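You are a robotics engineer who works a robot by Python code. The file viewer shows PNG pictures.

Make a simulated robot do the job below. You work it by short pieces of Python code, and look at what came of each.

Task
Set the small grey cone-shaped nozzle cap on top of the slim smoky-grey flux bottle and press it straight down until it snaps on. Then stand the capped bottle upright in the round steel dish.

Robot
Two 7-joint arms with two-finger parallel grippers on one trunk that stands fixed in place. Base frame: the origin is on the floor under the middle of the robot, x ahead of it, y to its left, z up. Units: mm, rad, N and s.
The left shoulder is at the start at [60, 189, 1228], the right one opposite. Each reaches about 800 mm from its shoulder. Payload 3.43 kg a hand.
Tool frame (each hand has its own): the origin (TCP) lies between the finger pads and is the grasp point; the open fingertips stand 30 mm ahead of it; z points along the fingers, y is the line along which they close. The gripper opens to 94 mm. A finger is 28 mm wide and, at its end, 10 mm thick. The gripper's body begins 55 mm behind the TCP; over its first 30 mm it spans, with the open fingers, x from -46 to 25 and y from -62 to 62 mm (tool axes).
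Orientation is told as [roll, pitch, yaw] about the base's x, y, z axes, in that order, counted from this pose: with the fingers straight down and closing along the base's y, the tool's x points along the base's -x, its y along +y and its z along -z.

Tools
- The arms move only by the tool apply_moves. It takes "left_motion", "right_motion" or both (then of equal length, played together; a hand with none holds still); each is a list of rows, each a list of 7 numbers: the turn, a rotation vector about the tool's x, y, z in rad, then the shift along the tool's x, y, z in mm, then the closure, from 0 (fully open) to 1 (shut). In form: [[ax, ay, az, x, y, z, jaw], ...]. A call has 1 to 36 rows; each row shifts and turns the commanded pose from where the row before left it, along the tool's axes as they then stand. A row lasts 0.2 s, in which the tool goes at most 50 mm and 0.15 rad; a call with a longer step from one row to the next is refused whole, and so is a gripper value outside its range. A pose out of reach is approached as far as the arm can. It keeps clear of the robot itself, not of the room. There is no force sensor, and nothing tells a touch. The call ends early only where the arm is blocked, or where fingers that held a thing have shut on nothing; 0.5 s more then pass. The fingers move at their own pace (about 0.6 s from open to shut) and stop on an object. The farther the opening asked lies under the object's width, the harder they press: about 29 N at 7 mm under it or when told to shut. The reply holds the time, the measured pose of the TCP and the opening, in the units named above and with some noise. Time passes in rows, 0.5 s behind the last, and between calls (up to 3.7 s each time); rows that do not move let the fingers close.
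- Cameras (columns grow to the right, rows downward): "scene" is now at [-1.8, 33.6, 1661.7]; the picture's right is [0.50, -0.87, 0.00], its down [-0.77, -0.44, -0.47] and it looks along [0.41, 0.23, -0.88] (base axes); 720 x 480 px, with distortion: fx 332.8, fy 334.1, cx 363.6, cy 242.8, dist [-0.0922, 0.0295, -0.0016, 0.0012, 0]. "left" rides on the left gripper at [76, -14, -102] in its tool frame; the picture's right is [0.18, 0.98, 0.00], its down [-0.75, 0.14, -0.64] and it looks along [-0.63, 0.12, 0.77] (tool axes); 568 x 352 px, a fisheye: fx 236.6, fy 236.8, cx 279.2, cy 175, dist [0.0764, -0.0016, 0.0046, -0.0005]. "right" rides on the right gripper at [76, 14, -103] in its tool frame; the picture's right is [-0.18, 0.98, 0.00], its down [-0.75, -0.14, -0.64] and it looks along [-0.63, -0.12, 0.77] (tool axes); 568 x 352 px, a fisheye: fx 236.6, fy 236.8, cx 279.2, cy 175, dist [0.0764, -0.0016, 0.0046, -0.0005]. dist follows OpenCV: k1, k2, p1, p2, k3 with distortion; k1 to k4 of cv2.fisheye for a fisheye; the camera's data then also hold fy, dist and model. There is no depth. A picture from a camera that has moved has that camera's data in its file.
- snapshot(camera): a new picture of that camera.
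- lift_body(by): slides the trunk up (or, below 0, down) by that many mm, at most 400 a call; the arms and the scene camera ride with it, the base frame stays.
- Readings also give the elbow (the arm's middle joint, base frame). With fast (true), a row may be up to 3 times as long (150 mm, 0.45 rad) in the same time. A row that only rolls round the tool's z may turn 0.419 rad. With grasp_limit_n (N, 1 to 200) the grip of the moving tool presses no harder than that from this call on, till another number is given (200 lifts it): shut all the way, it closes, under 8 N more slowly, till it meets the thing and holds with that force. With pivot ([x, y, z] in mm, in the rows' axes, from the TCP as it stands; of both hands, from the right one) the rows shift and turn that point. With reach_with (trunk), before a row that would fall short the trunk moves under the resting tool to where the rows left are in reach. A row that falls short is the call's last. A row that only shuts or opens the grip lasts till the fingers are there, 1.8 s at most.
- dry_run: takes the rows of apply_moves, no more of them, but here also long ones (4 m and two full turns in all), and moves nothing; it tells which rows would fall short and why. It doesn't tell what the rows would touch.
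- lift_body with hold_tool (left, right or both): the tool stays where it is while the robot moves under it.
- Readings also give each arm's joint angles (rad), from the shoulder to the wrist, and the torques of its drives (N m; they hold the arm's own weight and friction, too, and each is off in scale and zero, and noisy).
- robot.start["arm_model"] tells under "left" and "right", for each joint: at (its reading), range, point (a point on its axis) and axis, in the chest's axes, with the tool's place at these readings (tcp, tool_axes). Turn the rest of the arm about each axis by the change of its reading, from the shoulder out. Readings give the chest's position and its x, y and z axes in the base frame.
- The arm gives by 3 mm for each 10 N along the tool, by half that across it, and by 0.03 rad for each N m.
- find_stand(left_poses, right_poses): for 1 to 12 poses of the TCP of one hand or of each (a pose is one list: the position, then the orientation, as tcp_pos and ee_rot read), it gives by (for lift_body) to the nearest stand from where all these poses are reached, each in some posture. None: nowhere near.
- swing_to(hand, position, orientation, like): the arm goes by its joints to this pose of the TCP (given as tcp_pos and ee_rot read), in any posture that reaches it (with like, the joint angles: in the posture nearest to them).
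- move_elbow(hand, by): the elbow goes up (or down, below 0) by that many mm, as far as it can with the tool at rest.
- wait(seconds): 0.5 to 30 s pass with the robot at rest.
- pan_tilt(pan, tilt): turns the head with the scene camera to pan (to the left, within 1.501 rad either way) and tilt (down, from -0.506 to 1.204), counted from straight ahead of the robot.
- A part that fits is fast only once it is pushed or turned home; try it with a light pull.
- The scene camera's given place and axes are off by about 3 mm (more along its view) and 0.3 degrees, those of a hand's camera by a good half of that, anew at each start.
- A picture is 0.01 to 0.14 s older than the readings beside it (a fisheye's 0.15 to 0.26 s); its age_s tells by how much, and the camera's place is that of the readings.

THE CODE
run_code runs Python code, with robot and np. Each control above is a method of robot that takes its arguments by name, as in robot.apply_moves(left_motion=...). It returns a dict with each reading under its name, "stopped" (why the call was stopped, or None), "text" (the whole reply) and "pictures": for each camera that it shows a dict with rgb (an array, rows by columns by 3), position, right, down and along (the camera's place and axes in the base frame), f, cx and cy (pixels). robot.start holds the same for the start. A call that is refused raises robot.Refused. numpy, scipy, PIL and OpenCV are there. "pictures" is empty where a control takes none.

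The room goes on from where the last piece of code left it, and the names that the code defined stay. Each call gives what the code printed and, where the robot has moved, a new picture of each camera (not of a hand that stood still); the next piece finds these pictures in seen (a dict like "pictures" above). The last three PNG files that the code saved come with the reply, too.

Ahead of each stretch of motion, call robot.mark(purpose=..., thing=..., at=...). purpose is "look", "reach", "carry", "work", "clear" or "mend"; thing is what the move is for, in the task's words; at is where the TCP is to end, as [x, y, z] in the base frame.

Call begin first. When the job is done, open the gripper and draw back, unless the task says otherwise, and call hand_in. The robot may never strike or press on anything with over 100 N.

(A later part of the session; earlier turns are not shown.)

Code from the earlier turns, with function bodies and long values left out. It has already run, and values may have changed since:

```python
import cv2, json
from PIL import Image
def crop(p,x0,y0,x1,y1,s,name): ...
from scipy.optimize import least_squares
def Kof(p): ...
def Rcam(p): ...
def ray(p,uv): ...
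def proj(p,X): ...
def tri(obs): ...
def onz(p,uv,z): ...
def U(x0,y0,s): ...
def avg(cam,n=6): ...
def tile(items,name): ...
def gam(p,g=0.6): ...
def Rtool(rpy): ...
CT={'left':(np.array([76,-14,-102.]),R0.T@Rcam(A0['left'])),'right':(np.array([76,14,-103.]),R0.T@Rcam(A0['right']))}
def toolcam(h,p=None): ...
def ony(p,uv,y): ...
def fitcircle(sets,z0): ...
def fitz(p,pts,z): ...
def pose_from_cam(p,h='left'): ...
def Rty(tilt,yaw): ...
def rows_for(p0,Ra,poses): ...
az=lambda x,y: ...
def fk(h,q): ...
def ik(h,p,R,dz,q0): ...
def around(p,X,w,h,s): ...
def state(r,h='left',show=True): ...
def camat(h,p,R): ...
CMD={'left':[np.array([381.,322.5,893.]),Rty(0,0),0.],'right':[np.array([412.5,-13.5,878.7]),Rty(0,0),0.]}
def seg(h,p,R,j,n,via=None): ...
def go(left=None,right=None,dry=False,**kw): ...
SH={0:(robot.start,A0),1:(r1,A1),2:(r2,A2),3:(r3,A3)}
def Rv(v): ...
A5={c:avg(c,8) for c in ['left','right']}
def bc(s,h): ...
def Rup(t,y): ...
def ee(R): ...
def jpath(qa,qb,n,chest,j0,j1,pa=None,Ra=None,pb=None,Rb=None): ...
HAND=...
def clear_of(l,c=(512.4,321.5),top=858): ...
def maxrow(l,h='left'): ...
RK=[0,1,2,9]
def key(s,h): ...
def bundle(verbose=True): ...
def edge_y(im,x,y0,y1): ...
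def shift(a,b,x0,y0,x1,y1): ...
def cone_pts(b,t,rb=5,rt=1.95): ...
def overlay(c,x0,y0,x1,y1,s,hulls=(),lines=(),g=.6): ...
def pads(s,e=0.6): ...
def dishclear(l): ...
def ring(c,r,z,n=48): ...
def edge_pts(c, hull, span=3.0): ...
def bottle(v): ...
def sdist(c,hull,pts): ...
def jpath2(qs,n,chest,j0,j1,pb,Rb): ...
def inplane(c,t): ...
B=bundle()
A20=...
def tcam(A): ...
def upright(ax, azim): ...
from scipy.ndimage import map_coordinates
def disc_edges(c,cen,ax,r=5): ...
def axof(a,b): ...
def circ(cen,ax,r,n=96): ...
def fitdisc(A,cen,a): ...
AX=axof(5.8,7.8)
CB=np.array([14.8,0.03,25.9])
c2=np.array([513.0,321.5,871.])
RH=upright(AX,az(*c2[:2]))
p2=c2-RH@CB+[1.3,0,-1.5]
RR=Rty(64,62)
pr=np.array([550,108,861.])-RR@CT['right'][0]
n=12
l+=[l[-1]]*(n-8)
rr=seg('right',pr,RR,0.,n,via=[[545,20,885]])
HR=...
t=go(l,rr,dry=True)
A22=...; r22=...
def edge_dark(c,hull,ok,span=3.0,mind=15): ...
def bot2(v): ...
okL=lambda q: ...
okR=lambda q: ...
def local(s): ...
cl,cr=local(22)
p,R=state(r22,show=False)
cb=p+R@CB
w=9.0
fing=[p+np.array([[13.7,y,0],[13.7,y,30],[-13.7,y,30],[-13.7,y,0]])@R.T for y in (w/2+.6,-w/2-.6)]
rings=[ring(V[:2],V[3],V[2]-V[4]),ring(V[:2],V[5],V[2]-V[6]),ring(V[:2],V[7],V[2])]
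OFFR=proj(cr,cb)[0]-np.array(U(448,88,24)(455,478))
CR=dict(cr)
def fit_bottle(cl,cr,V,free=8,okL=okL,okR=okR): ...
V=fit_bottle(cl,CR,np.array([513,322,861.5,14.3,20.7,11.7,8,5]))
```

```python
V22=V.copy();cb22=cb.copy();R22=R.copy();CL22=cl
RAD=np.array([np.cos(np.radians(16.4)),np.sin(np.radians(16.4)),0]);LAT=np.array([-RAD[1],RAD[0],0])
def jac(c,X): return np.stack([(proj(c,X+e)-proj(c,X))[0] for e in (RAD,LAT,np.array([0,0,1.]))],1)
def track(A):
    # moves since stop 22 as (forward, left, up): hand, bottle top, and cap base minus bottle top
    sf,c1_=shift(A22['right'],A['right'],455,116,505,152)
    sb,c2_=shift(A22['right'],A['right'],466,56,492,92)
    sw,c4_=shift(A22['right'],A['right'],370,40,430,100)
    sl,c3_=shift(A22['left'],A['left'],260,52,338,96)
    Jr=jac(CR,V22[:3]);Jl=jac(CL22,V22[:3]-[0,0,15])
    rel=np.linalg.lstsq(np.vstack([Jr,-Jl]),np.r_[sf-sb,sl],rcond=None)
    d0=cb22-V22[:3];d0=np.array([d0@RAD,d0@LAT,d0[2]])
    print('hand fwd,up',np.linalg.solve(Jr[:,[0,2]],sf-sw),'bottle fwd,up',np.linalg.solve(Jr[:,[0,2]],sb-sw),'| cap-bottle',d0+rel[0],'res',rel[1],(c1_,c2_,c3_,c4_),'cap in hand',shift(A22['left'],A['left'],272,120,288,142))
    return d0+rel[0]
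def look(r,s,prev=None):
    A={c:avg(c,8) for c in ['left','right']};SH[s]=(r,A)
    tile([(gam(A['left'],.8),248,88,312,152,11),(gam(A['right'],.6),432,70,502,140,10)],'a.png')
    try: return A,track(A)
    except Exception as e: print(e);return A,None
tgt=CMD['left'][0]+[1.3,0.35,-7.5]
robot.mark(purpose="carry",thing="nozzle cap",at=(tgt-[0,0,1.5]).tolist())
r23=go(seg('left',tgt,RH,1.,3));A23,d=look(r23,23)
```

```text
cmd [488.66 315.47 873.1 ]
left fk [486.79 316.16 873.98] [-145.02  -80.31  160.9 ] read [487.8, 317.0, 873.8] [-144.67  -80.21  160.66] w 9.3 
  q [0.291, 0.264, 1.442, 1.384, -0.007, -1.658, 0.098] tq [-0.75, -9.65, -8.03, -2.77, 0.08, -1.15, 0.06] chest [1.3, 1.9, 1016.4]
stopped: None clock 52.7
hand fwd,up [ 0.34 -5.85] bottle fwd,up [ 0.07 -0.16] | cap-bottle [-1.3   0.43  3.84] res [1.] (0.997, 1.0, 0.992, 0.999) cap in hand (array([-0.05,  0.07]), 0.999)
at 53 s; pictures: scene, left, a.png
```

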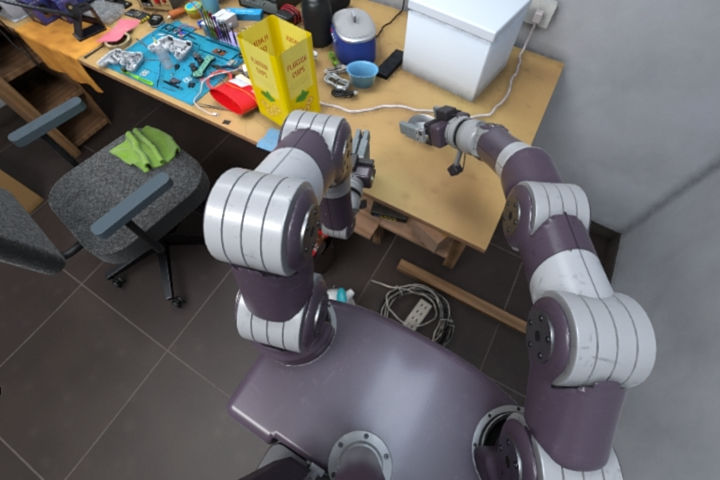

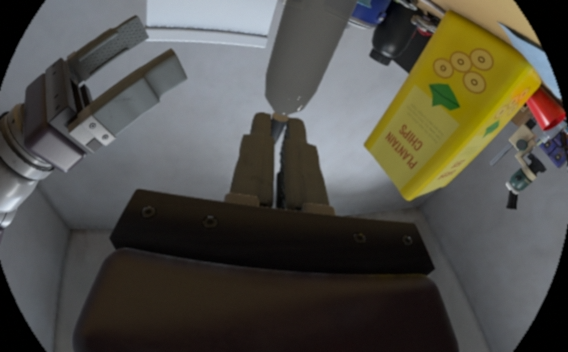

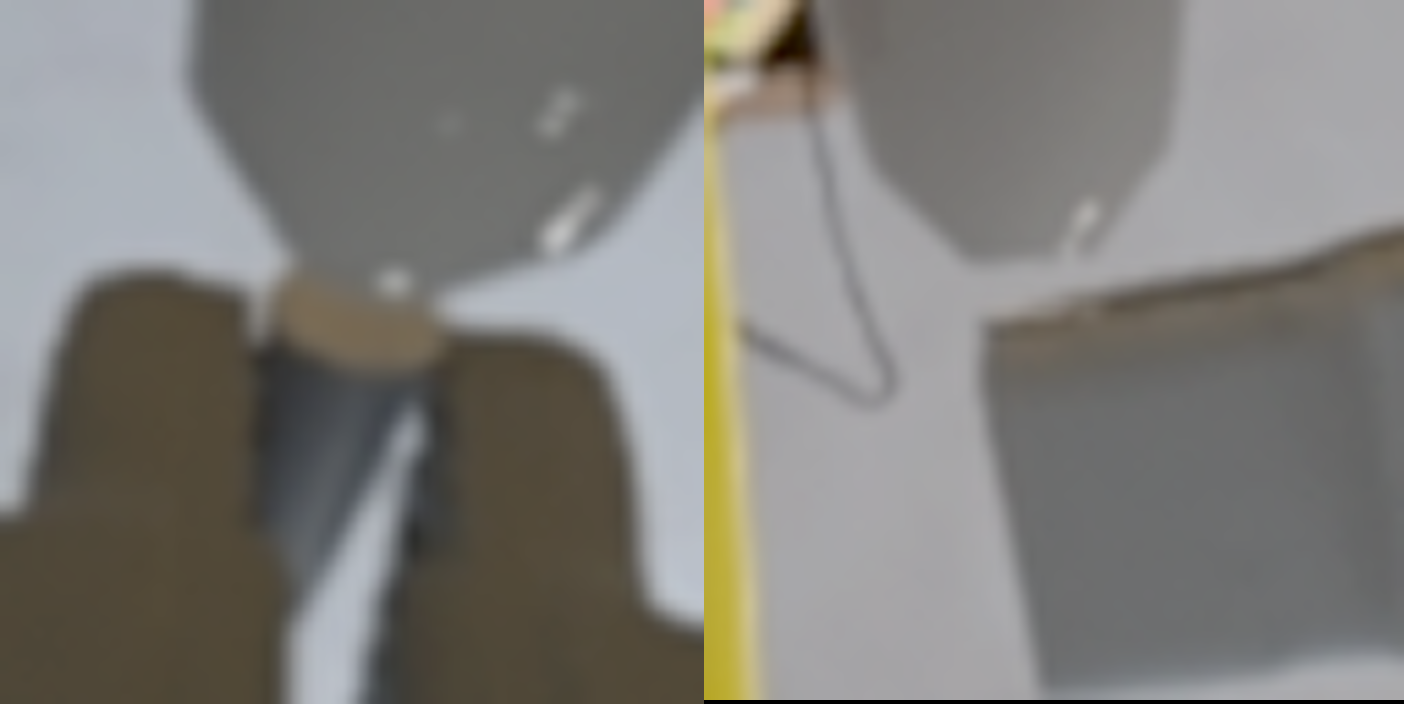

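```python
A,d=look(r23,23);print(A['left']['age_s'])
r24=robot.wait(seconds=0.5);state(r24);A24,d=look(r24,24)
```

```text
hand fwd,up [ 0.35 -5.85] bottle fwd,up [ 0.08 -0.15] | cap-bottle [-1.3   0.43  3.84] res [1.01] (0.997, 1.0, 0.992, 0.999) cap in hand (array([-0.05,  0.07]), 0.999)
0.202
left fk [486.61 316.11 874.42] [-145.03  -80.3   160.91] read [487.7, 316.9, 873.9] [-144.39  -80.33  160.43] w 9.3 
  q [0.291, 0.262, 1.442, 1.386, -0.007, -1.658, 0.098] tq [-0.61, -9.24, -7.71, -3.0, 0.11, -1.23, 0.08] chest [1.3, 1.9, 1016.4]
hand fwd,up [ 1.04 -7.69] bottle fwd,up [ 0.14 -0.2 ] | cap-bottle [-0.82 -0.55  2.13] res [1.33] (0.997, 0.999, 0.99, 0.998) cap in hand (array([-0.03,  0.03]), 1.0)
at 53 s; pictures: scene, a.png
```

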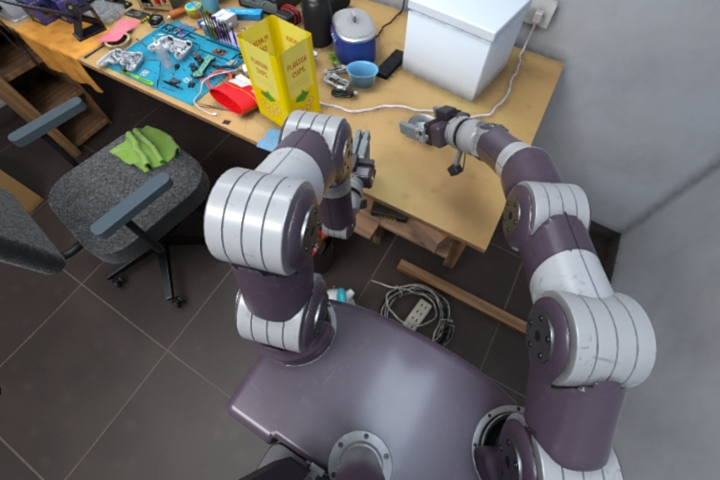

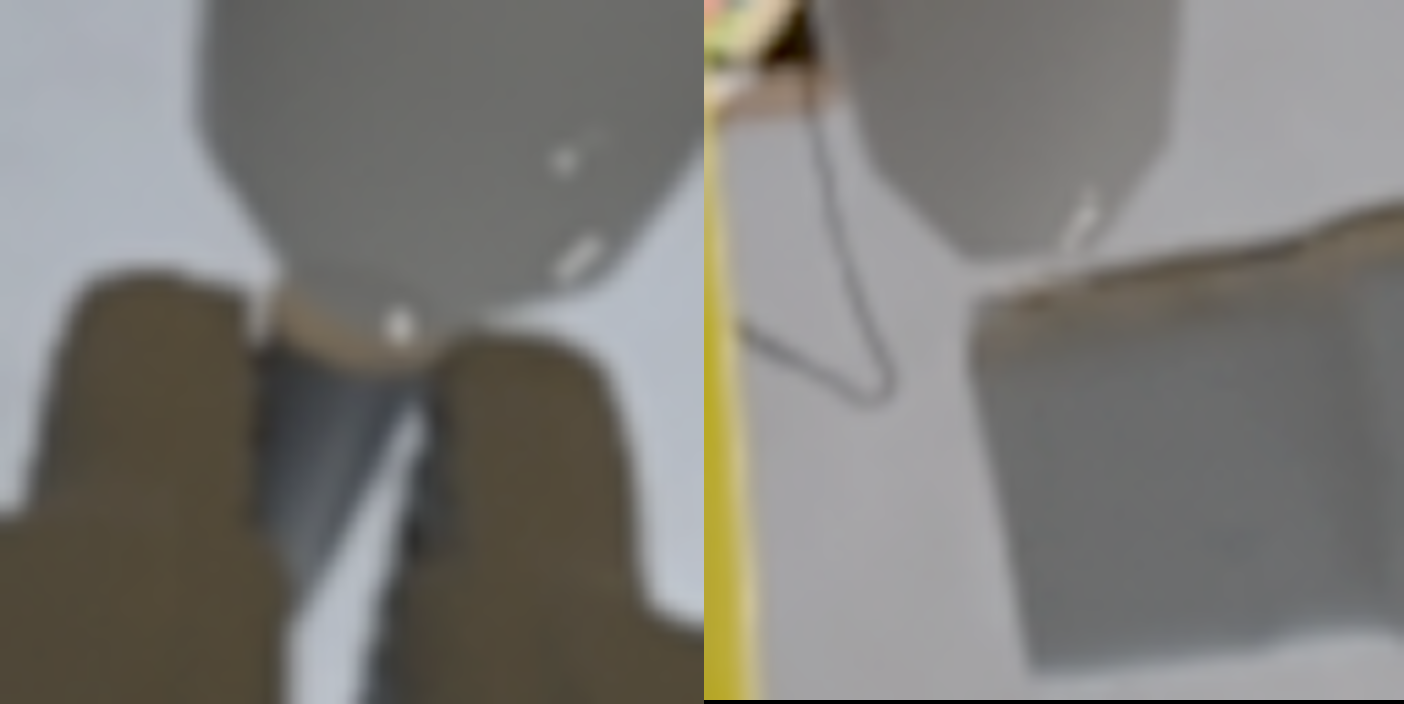

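```python
def track(A,r=None):
    sf,c1_=shift(A22['right'],A['right'],455,116,505,152)
    sb,c2_=shift(A22['right'],A['right'],470,54,492,84)
    sw,c4_=shift(A22['right'],A['right'],370,40,430,100)
    Jr=jac(CR,V22[:3]);m=np.linalg.solve(Jr[:,[0,2]],sf-sw)
    cbn=cb22+m[0]*RAD+[0,0,m[1]]
    R=R22 if r is None else state(r,show=False)[1]
    cl=B['cam']('left',cbn-R@CB,R);cl['f32']=A['left']['f32'];cl['rgb']=A['left']['rgb']
    cr=dict(CR);cr['f32']=A['right']['f32'];cr['rgb']=A['right']['rgb'];cr['cx']+=sw[0];cr['cy']+=sw[1]
    Vn=fit_bottle(cl,cr,np.r_[V22[:2],max(V22[2],cbn[2]-2.5) if cbn[2]>V22[2]+3 and LIFTED else V22[2],V22[3:]],3,lambda q:56<q[1]<109,lambda q:(q[0]>465 and 54<q[1]<86) or (q[0]<465 and 83<q[1]<92))
    d=cbn-Vn[:3];d=np.array([d@RAD,d@LAT,d[2]])
    print('hand fwd,up',m,'cap-bottle (fwd,left,up)',d,'cap in hand',shift(A22['left'],A['left'],272,124,288,142));return d
LIFTED=False
def look(r,s):
    A={c:avg(c,8) for c in ['left','right']};SH[s]=(r,A)
    tile([(gam(A['left'],.8),248,88,312,152,11),(gam(A['right'],.6),432,70,502,140,10)],'a.png')
    try: return A,track(A,r)
    except Exception as e: print(e);return A,None
track(A22,r22);d=track(A24,r24)
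def force(r,r0):
    # outside force at the cap from the change in drive torques (joints 1-4 and 6)
    q=np.array(r['left_joint angles']);f=lambda q:(lambda a:a[0]+a[1]@CB)(fk('left',q))
    J=np.stack([(f(q+1e-4*np.eye(7)[i])-f(q))/1e-4/1000 for i in range(7)])
    dt=np.array(r['left_joint torques'])-np.array(r0['left_joint torques'])
    F=-np.linalg.lstsq(J,dt,rcond=None)[0];return np.array([F@RAD,F@LAT,F[2]])
print(force(r24,r23))
```

```text
bottle [513.08 322.31 861.52  14.45  20.93  11.79   8.01   4.7 ] 0.3169251205283031 130 45
hand fwd,up [-0.  0.] cap-bottle (fwd,left,up) [-1.37  0.07  8.98] cap in hand (array([0., 0.]), 1.0)
bottle [513.04 322.88 861.05  14.45  20.93  11.79   8.01   4.7 ] 0.21728365640614059 115 46
hand fwd,up [ 1.04 -7.69] cap-bottle (fwd,left,up) [-0.45 -0.5   1.76] cap in hand (array([-0.03,  0.03]), 1.0)
[-0.45 -0.26  0.68]
at 53 s; pictures: none, as the robot has not moved
```

```python
def hold(l,n=2): return l+[l[-1]]*n
tgt=CMD['left'][0]+0.45*RAD+0.5*LAT+[0,0,-2.1]
robot.mark(purpose="carry",thing="nozzle cap",at=tgt.tolist())
r25=go(hold([(tgt+[0,0,1.2],RH,1.),(tgt,RH,1.)]));A25,d=look(r25,25);print('force',force(r25,r24))
```

```text
cmd [488.95 316.07 871.  ]
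left fk [486.76 317.28 873.05] [-145.93  -80.1   161.86] read [489.2, 315.8, 871.7] [-145.59  -80.1   161.46] w 9.2 
  q [0.295, 0.274, 1.442, 1.375, -0.01, -1.663, 0.098] tq [-0.38, -7.57, -6.38, -2.01, 0.09, -0.49, 0.06] chest [1.0, 1.7, 1016.4]
stopped: None clock 54.1
bottle [513.3  322.72 860.84  14.45  20.93  11.79   8.01   4.7 ] 0.23041256260719556 116 45
hand fwd,up [ 1.26 -8.95] cap-bottle (fwd,left,up) [-0.44 -0.27  0.71] cap in hand (array([-0.04,  0.02]), 0.999)
force [-0.15 -0.38  3.42]
at 54 s; pictures: scene, a.png
```

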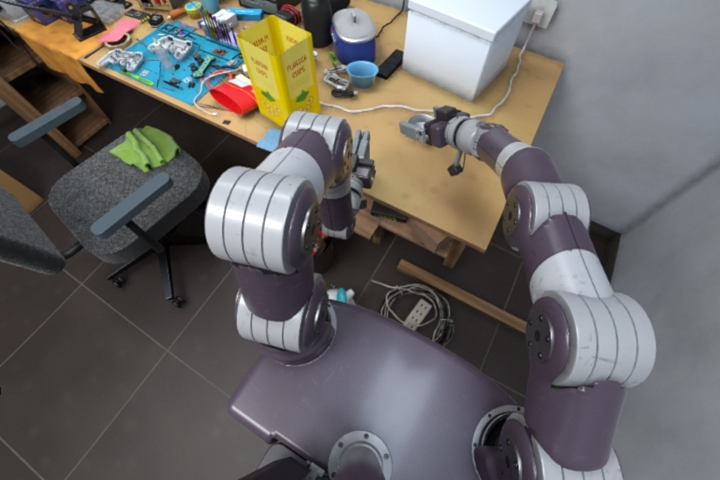

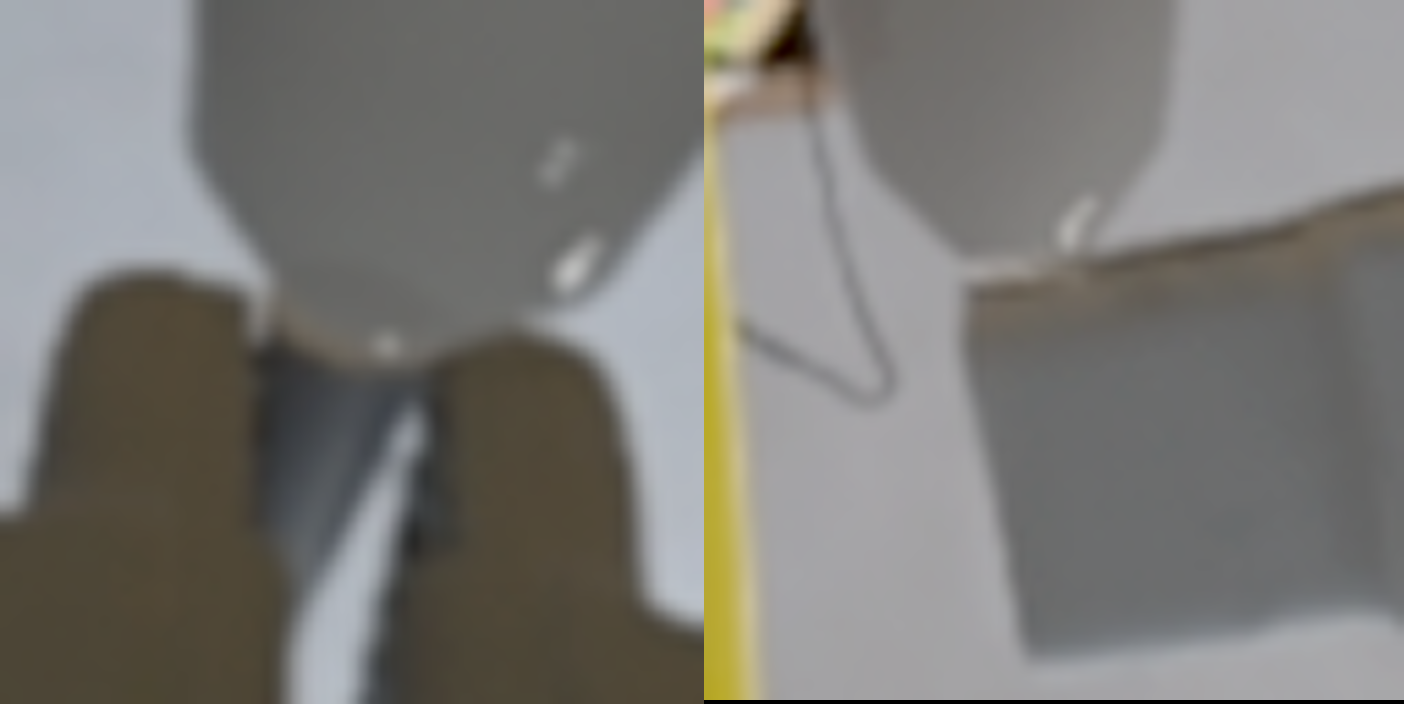

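```python
p25=CMD['left'][0].copy()
tgt=p25+[0,0,-2.0]
robot.mark(purpose="work",thing="nozzle cap",at=tgt.tolist())
r26=go(hold([(p25,RH,1.)]*2+[(p25+(tgt-p25)*k/3,RH,1.) for k in (1,2,3)]),grasp_limit_n=10);A26,d=look(r26,26);print('force',force(r26,r24))
```

```text
cmd [488.95 316.07 869.  ]
left fk [487.98 316.44 873.24] [-145.41  -79.95  161.32] read [489.1, 316.0, 871.4] [-145.19  -79.98  161.06] w 8.6 
  q [0.295, 0.278, 1.442, 1.372, -0.01, -1.665, 0.101] tq [-0.36, -6.06, -4.96, -1.08, 0.13, 0.33, 0.06] chest [2.1, 0.8, 1017.0]
stopped: None clock 55.6
bottle [513.46 322.73 860.79  14.45  20.93  11.79   8.01   4.7 ] 0.22910651634945722 116 46
hand fwd,up [ 1.36 -9.27] cap-bottle (fwd,left,up) [-0.49 -0.23  0.44] cap in hand (array([-0.47,  0.79]), 0.985)
force [-0.2  -0.45  6.72]
at 56 s; pictures: scene, a.png
```

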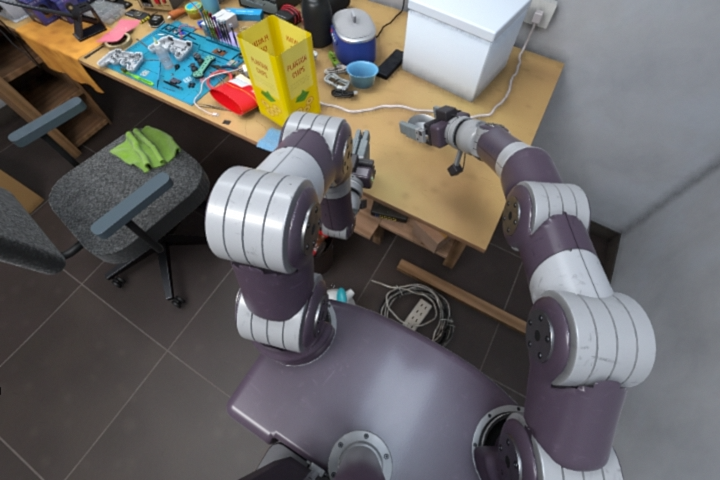

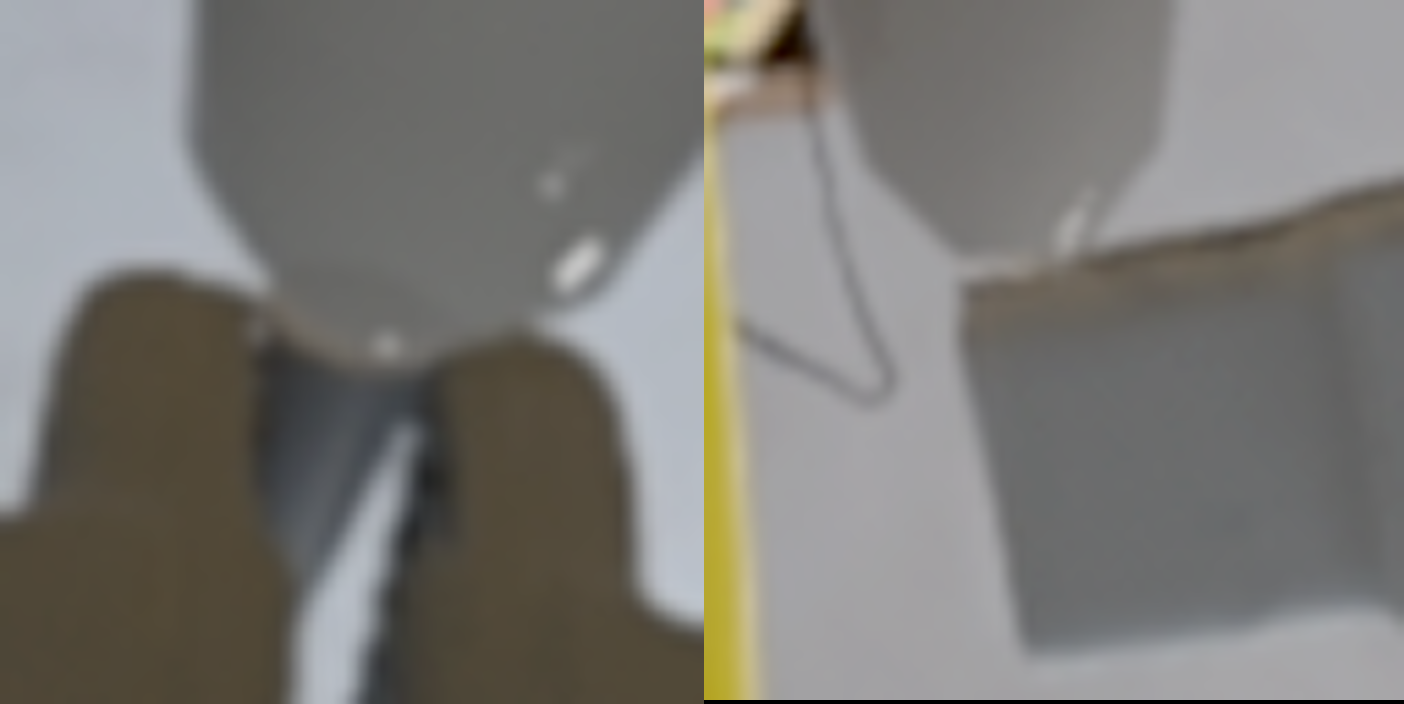

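```python
tile([(gam(A25['left'],.6),222,100,338,215,6),(gam(A26['left'],.6),222,100,338,215,6)],'a.png')
g=lambda A,h:A[h]['f32'].mean(2)
dd=np.clip(128+4*(g(A26,'left')-g(A25,'left')),0,255).astype(np.uint8);d2=np.clip(128+4*(g(A26,'right')-g(A25,'right')),0,255).astype(np.uint8)
tile([({'rgb':np.dstack([dd]*3)},222,90,338,215,6),({'rgb':np.dstack([d2]*3)},440,50,560,175,6)],'b.png')
tile([(gam(A20['left'],.6),222,100,338,215,6),(gam(A5['left'],.6),222,100,338,215,6)],'c.png')
```

```text
at 56 s; pictures: a.png, b.png, c.png
```

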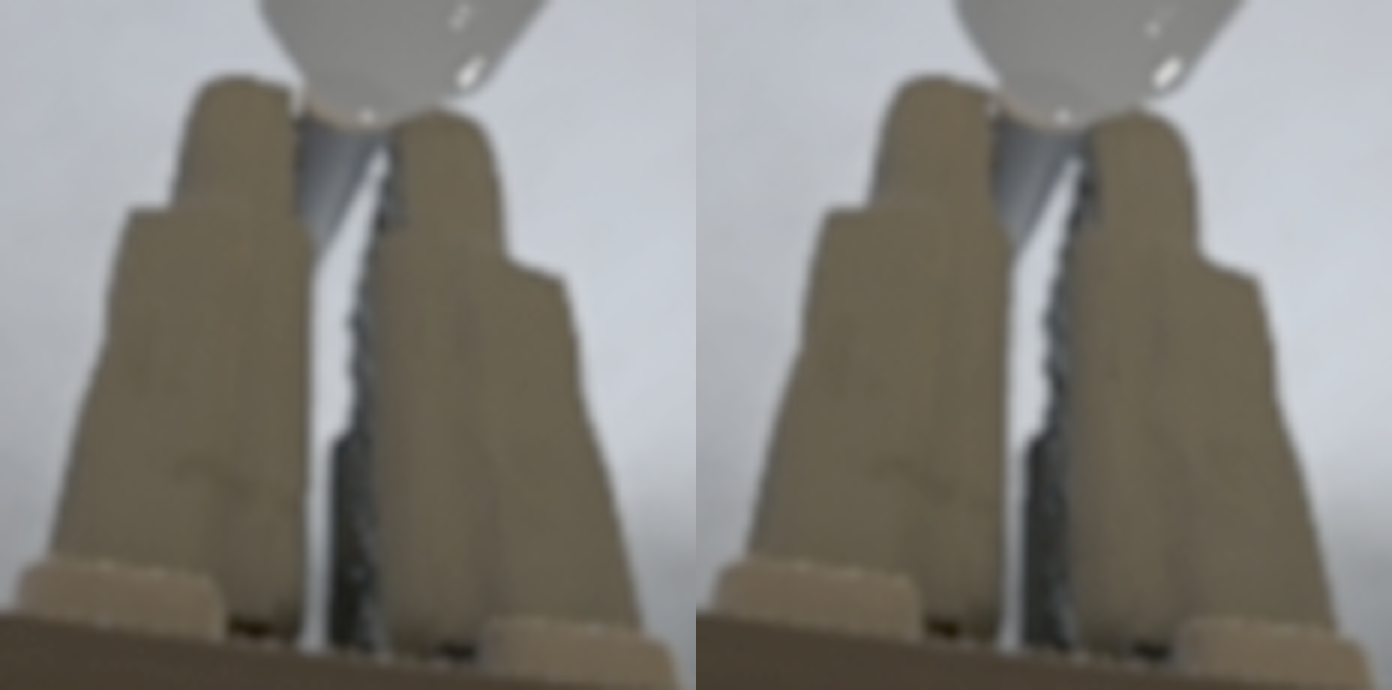

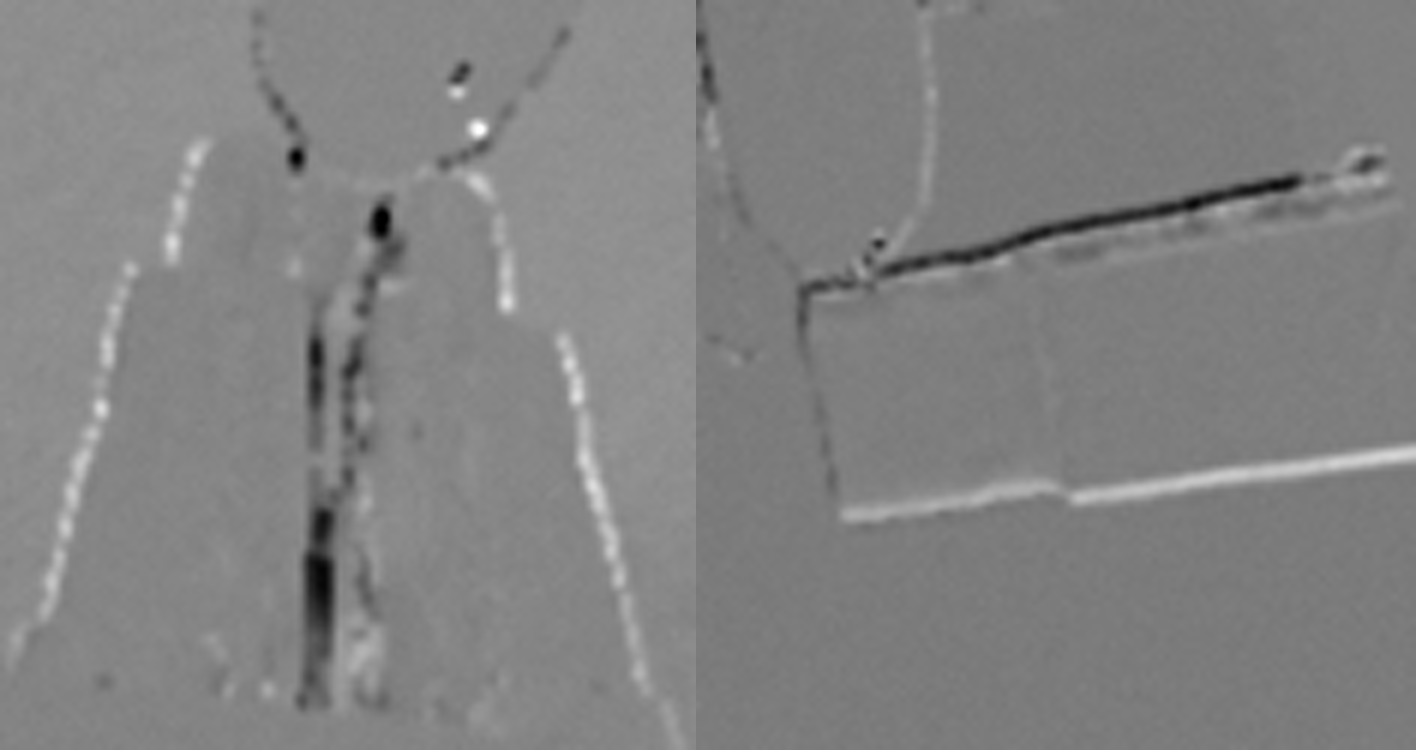

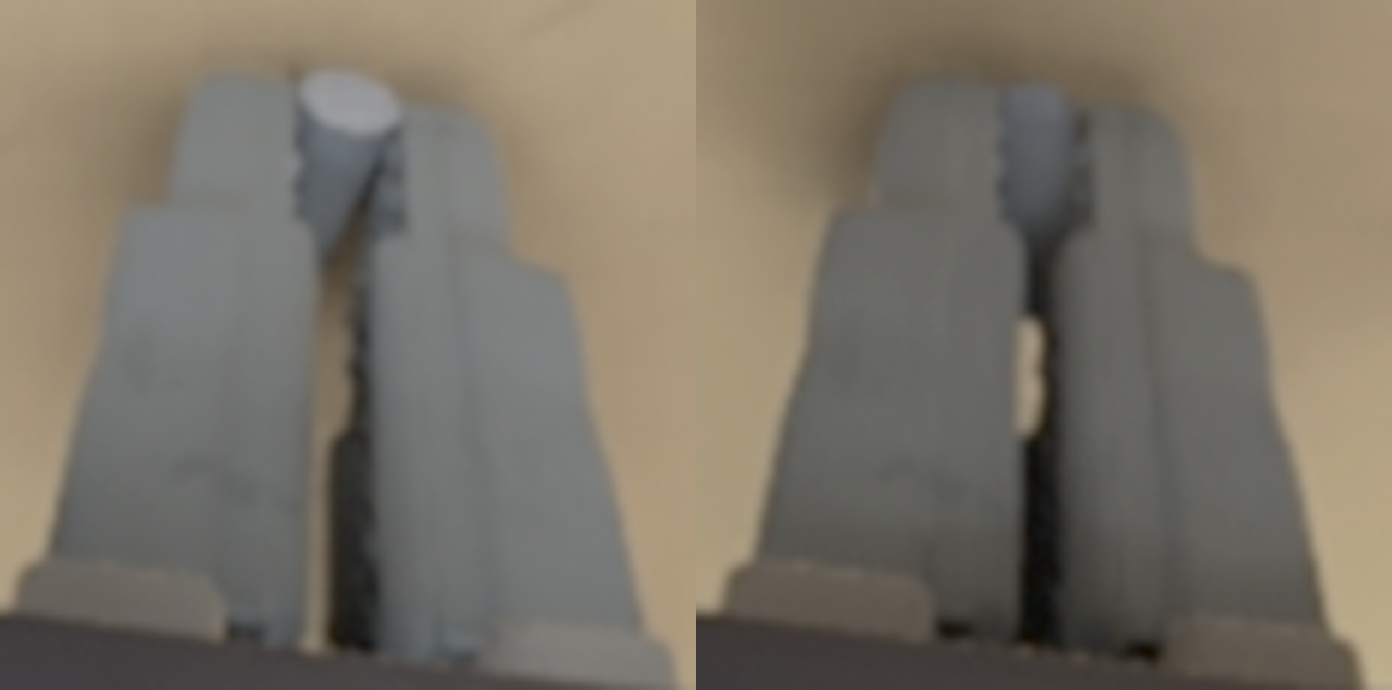

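```python
def diffs(Aa,Ab,name='b.png'):
    dd=np.clip(128+4*(g(Ab,'left')-g(Aa,'left')),0,255).astype(np.uint8);d2=np.clip(128+4*(g(Ab,'right')-g(Aa,'right')),0,255).astype(np.uint8)
    tile([({'rgb':np.dstack([dd]*3)},240,85,320,165,9),({'rgb':np.dstack([d2]*3)},420,0,540,150,5)],name)
tgt=CMD['left'][0]+[0,0,-4.0]-0.25*RAD
robot.mark(purpose="work",thing="nozzle cap",at=tgt.tolist())
r27=go(hold(seg('left',tgt,RH,1.,5)));A27,d=look(r27,27);print('force',force(r27,r24));diffs(A26,A27)
```

```text
cmd [488.71 316.   865.  ]
left fk [488.47 316.22 872.37] [-147.62  -79.55  163.57] read [488.2, 317.1, 869.7] [-146.62  -79.7   162.61] w 8.7 
  q [0.293, 0.291, 1.445, 1.356, -0.007, -1.674, 0.099] tq [-0.71, -4.33, -3.05, 0.17, -0.04, 1.23, 0.07] chest [1.7, 0.6, 1017.0]
stopped: None clock 57.1
bottle [514.03 322.91 860.7   14.45  20.93  11.79   8.01   4.7 ] 0.29892837101861947 115 45
hand fwd,up [  1.54 -11.02] cap-bottle (fwd,left,up) [-0.91 -0.24 -1.22] cap in hand (array([-0.36, -0.26]), 0.985)
force [ 0.89  0.29 10.24]
at 57 s; pictures: scene, a.png, b.png
```

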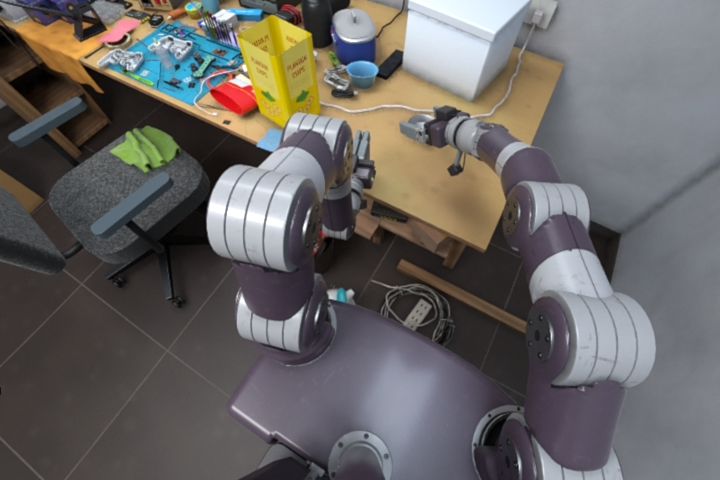

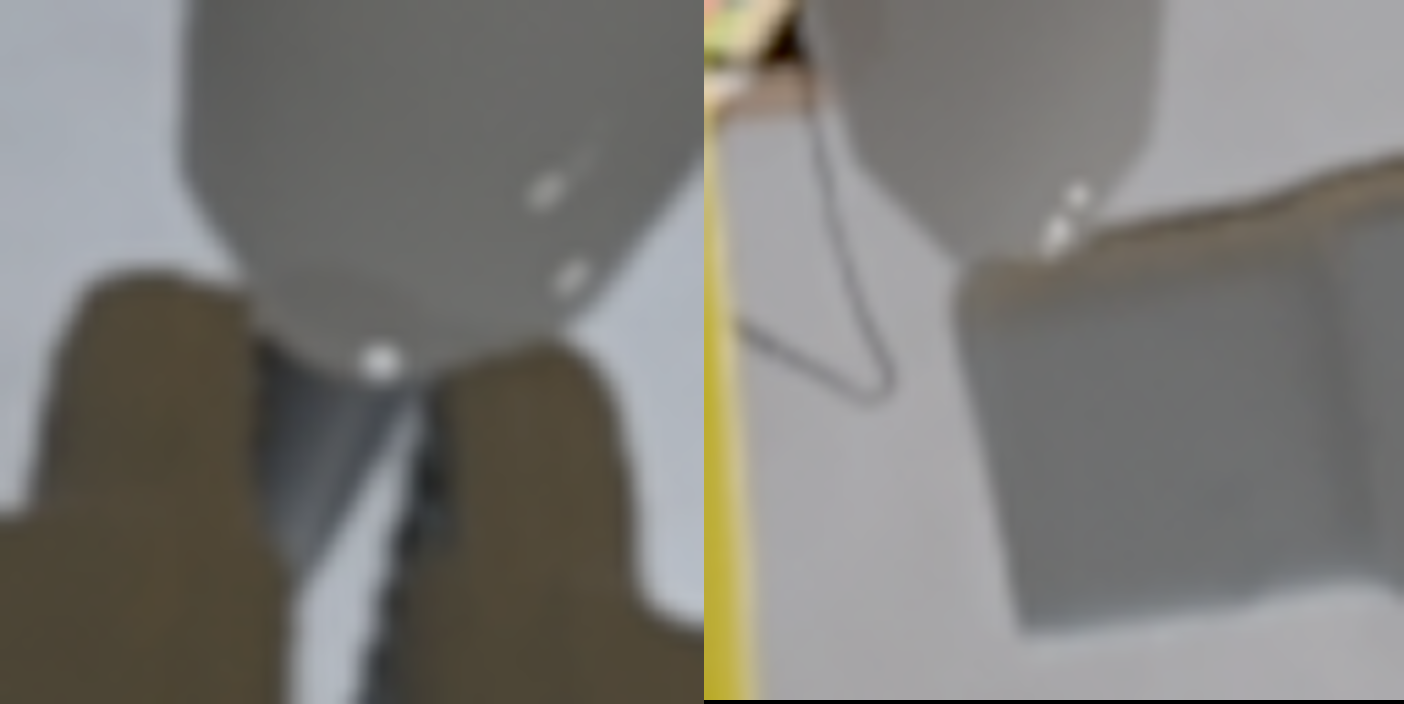

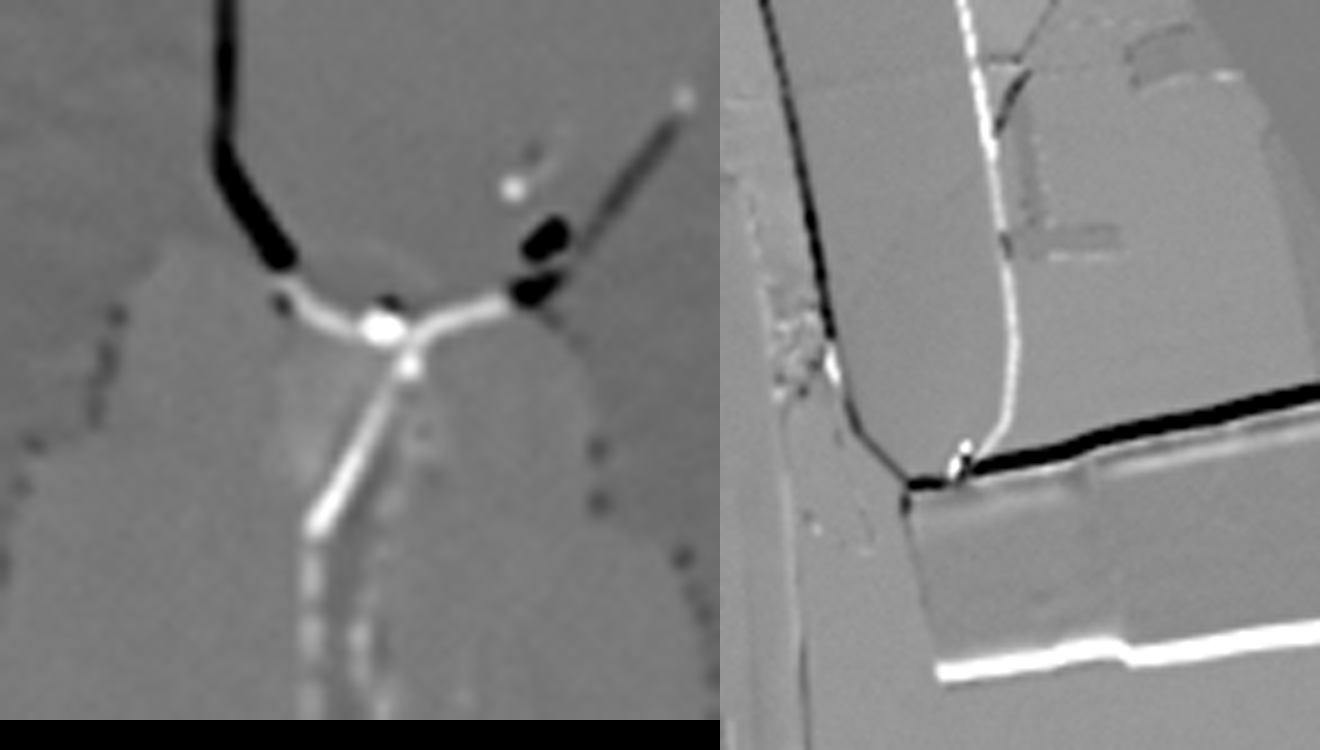

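```python
p27=CMD['left'][0].copy()
rest=p25+[0,0,-1.3]+0.3*RAD
robot.mark(purpose="work",thing="nozzle cap",at=(rest+[0,0,4.5]).tolist())
r28=go(seg('left',rest,RH,1.,3),grasp_limit_n=5)
print('force',force(r28,r24))
r29=go(hold(seg('left',rest+[0,0,4.5],RH,1.,3)))
A29={c:avg(c,8) for c in ['left','right']};SH[29]=(r29,A29);print('force',force(r29,r24))
tile([(gam(A29['left'],.8),248,88,312,152,11),(gam(A29['right'],.6),432,70,502,140,10)],'a.png');diffs(A27,A29)
Jr=jac(CR,V22[:3])[:,[0,2]]
print('hand',np.linalg.solve(Jr,shift(A22['right'],A29['right'],455,116,505,152)[0]),'bottle',np.linalg.solve(Jr,shift(A22['right'],A29['right'],470,60,492,86)[0]))
```

```text
cmd [489.23 316.16 869.7 ]
left fk [488.32 316.28 872.3 ] [-143.68  -79.96  159.64] read [488.2, 317.4, 870.0] [-143.41  -80.16  159.4 ] w 9.0 
  q [0.293, 0.278, 1.442, 1.372, -0.007, -1.662, 0.105] tq [-0.22, -7.81, -6.49, -2.05, -0.05, -0.41, 0.07] chest [2.3, 0.9, 1016.8]
stopped: None clock 57.8
force [-0.25 -0.53  3.19]
cmd [489.23 316.16 874.2 ]
left fk [487.03 316.45 877.75] [-141.9   -80.34  157.89] read [489.9, 316.2, 875.0] [-141.69  -80.44  157.74] w 9.0 
  q [0.293, 0.253, 1.438, 1.396, -0.007, -1.649, 0.105] tq [-0.27, -9.5, -7.79, -3.2, 0.09, -1.31, 0.05] chest [1.7, 1.3, 1018.5]
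stopped: None clock 58.9
force [ 0.07 -0.56 -0.46]
hand [ 1.53 -6.87] bottle [0.53 2.46]
at 59 s; pictures: scene, left, a.png, b.png
```

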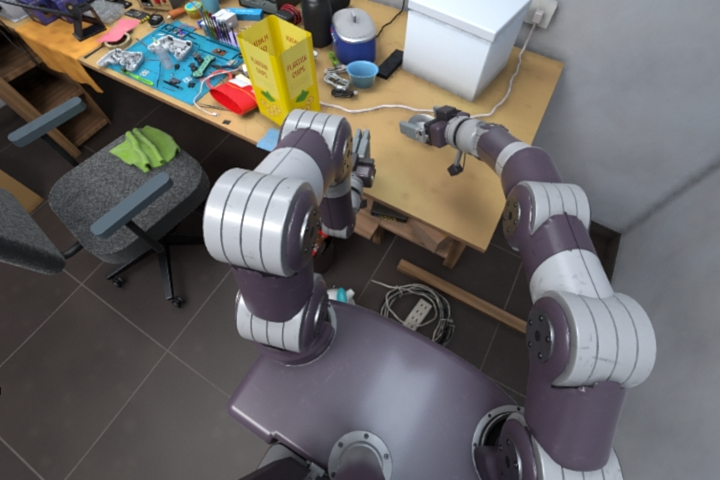

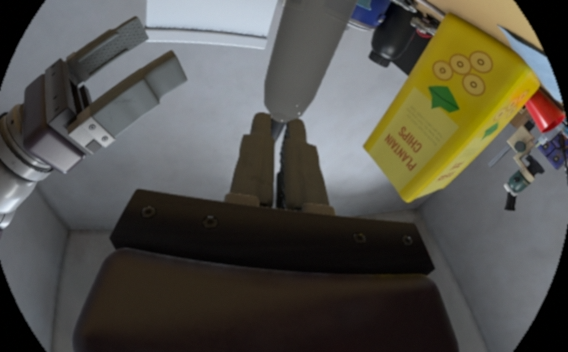

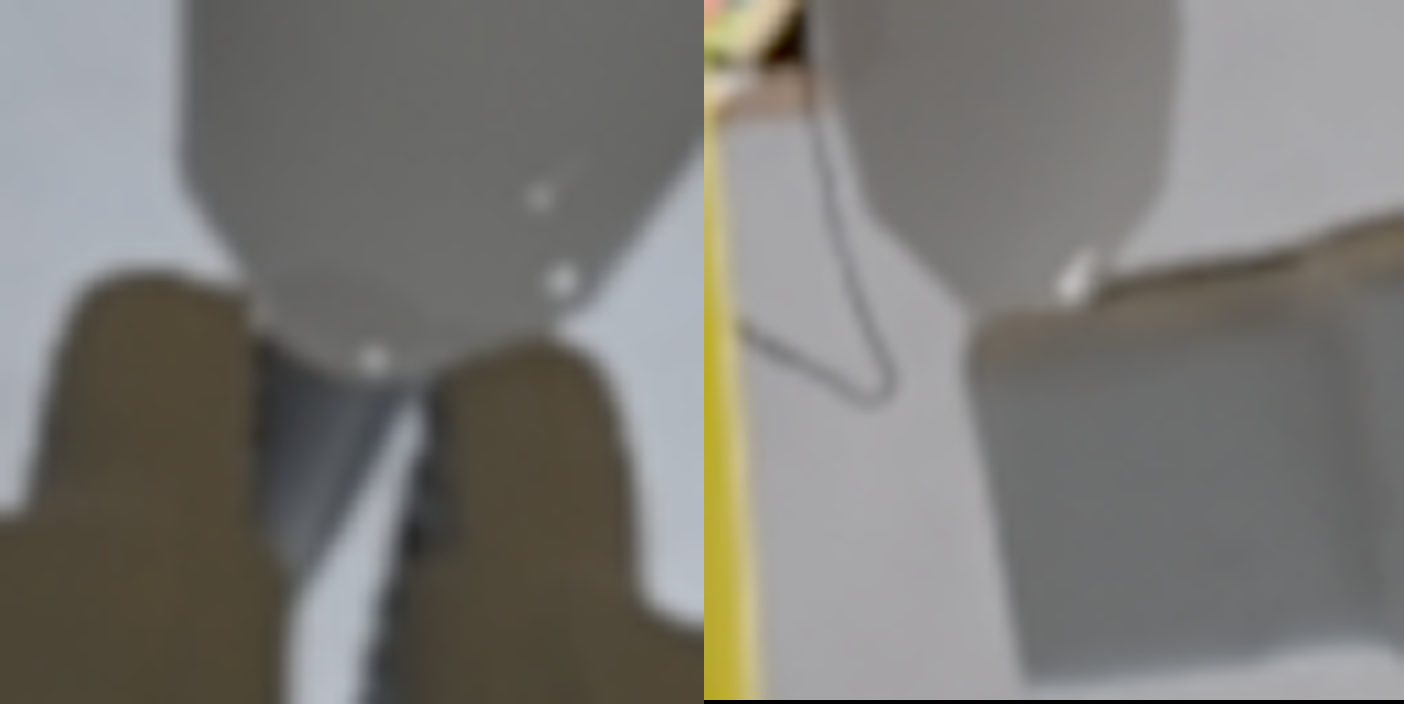

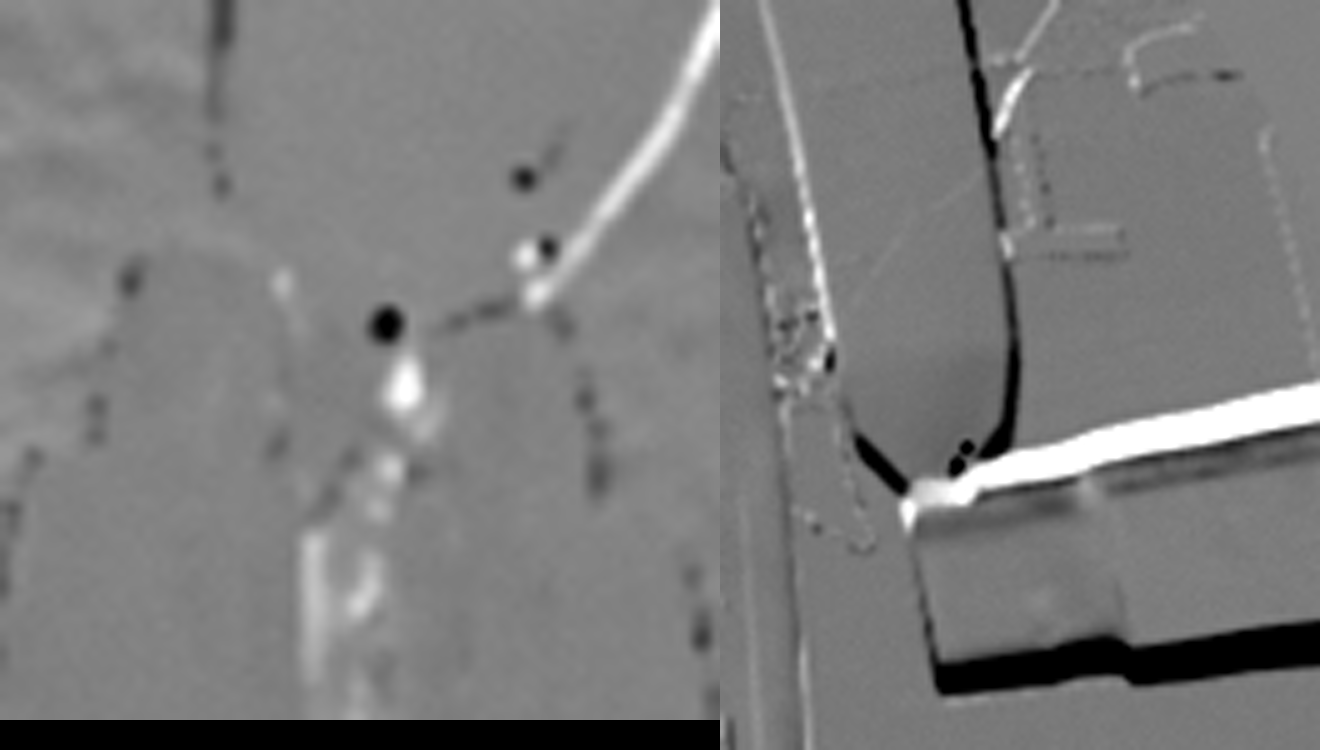

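```python
down=CMD['left'][0]+[0,0,-4.2]
RP=Rty(89.3,16.4);PP=np.array([14,0,20.])
cap_cmd=down+RH@CB   # the cap's base in commanded coordinates
tip_cmd=cap_cmd+0.6*RAD+0.2*LAT+[0,0,25.3]
over=tip_cmd+[0,0,3.5]-RP@PP
robot.mark(purpose="work",thing="nozzle cap",at=over.tolist())
l=hold(seg('left',down,RH,1.,3),1)+[(down,RH,0.82)]
r30=go(l)
l=seg('left',over,RP,0.82,6,via=[down+[0,0,8]])+[(over,RP,0.82),(over,RP,1.0)]
r31=go(l,grasp_limit_n=12)
A31={c:avg(c,8) for c in ['left','right']};SH[31]=(r31,A31)
tile([(gam(A31['left'],.8),245,40,335,145,7),(gam(A31['right'],.6),432,65,502,140,10)],'a.png')
```

```text
cmd [489.23 316.16 870.  ]
left fk [486.09 316.16 871.96] [-142.26  -80.16  158.24] read [487.8, 316.6, 868.4] [-142.21  -80.27  158.31] w 16.9 
  q [0.293, 0.278, 1.445, 1.375, -0.007, -1.663, 0.106] tq [-0.42, -9.16, -7.64, -3.15, 0.09, -1.17, 0.07] chest [1.7, 1.3, 1018.5]
stopped: None clock 60.6
cmd [497.68 317.3  901.94]
left fk [494.69 318.27 903.82] [ -6.97 -89.39  23.36] read [497.9, 318.8, 901.7] [-10.6  -89.27  27.04] w 0.1 
  q [0.291, 0.073, 1.337, 1.581, -0.005, -1.41, 0.002] tq [-0.6, -8.21, -8.49, -3.74, 0.1, -1.22, 0.08] chest [1.6, 1.3, 1018.5]
stopped: None clock 63.1
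at 63 s; pictures: scene, left, a.png
```

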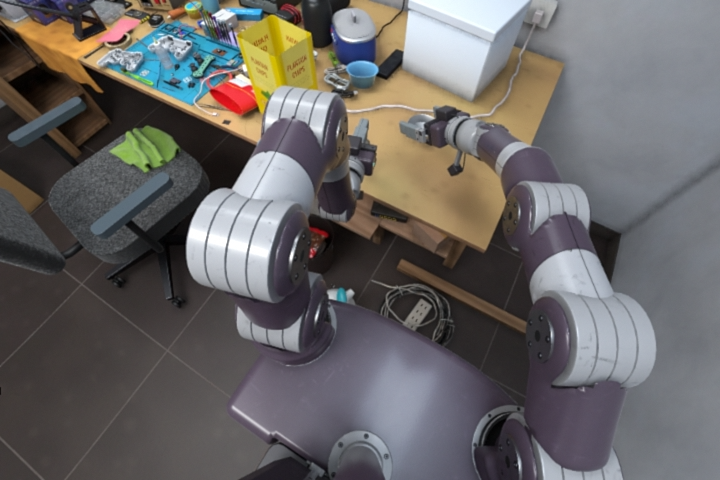

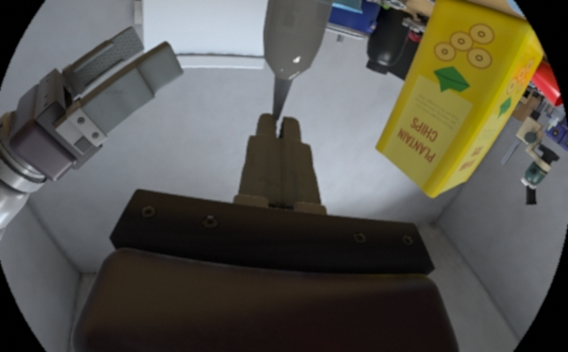

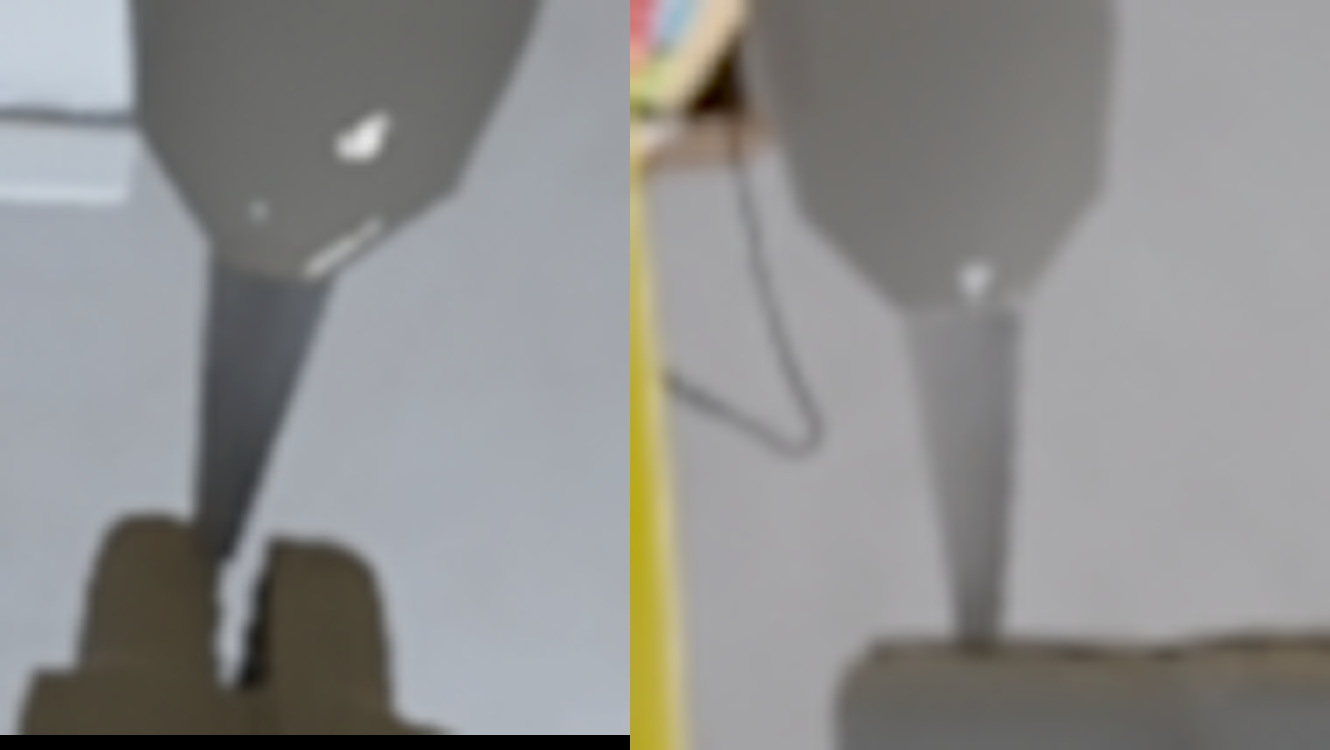

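```python
r32=robot.wait(seconds=0.5);state(r32)
A32={c:avg(c,12) for c in ['left','right']};SH[32]=(r32,A32)
def stretch(p,lo,hi): return {'rgb':np.clip((p['f32']-lo)*255/(hi-lo),0,255).astype(np.uint8)}
tile([(stretch(A32['left'],20,160),255,55,315,140,10),(stretch(A32['right'],30,150),442,80,487,137,15)],'a.png')
cr=dict(CR);cr['f32']=A32['right']['f32'];cr['rgb']=A32['right']['rgb']
print(proj(CR,[V22[:3],V22[:3]+[0,0,25.3]]))
p,R=state(r32,show=False);print('press point',p+R@PP)
```

```text
left fk [494.82 317.84 903.82] [ -6.97 -89.39  23.3 ] read [497.8, 318.8, 901.7] [-10.08 -89.32  26.53] w 0.1 
  q [0.29, 0.073, 1.337, 1.581, -0.005, -1.41, 0.002] tq [-0.59, -8.71, -8.5, -3.6, 0.12, -1.19, 0.08] chest [1.6, 1.3, 1018.5]
[[463.97  95.96]
 [465.67 128.39]]
press point [513.88 323.4  889.61]
at 64 s; pictures: scene, a.png
```

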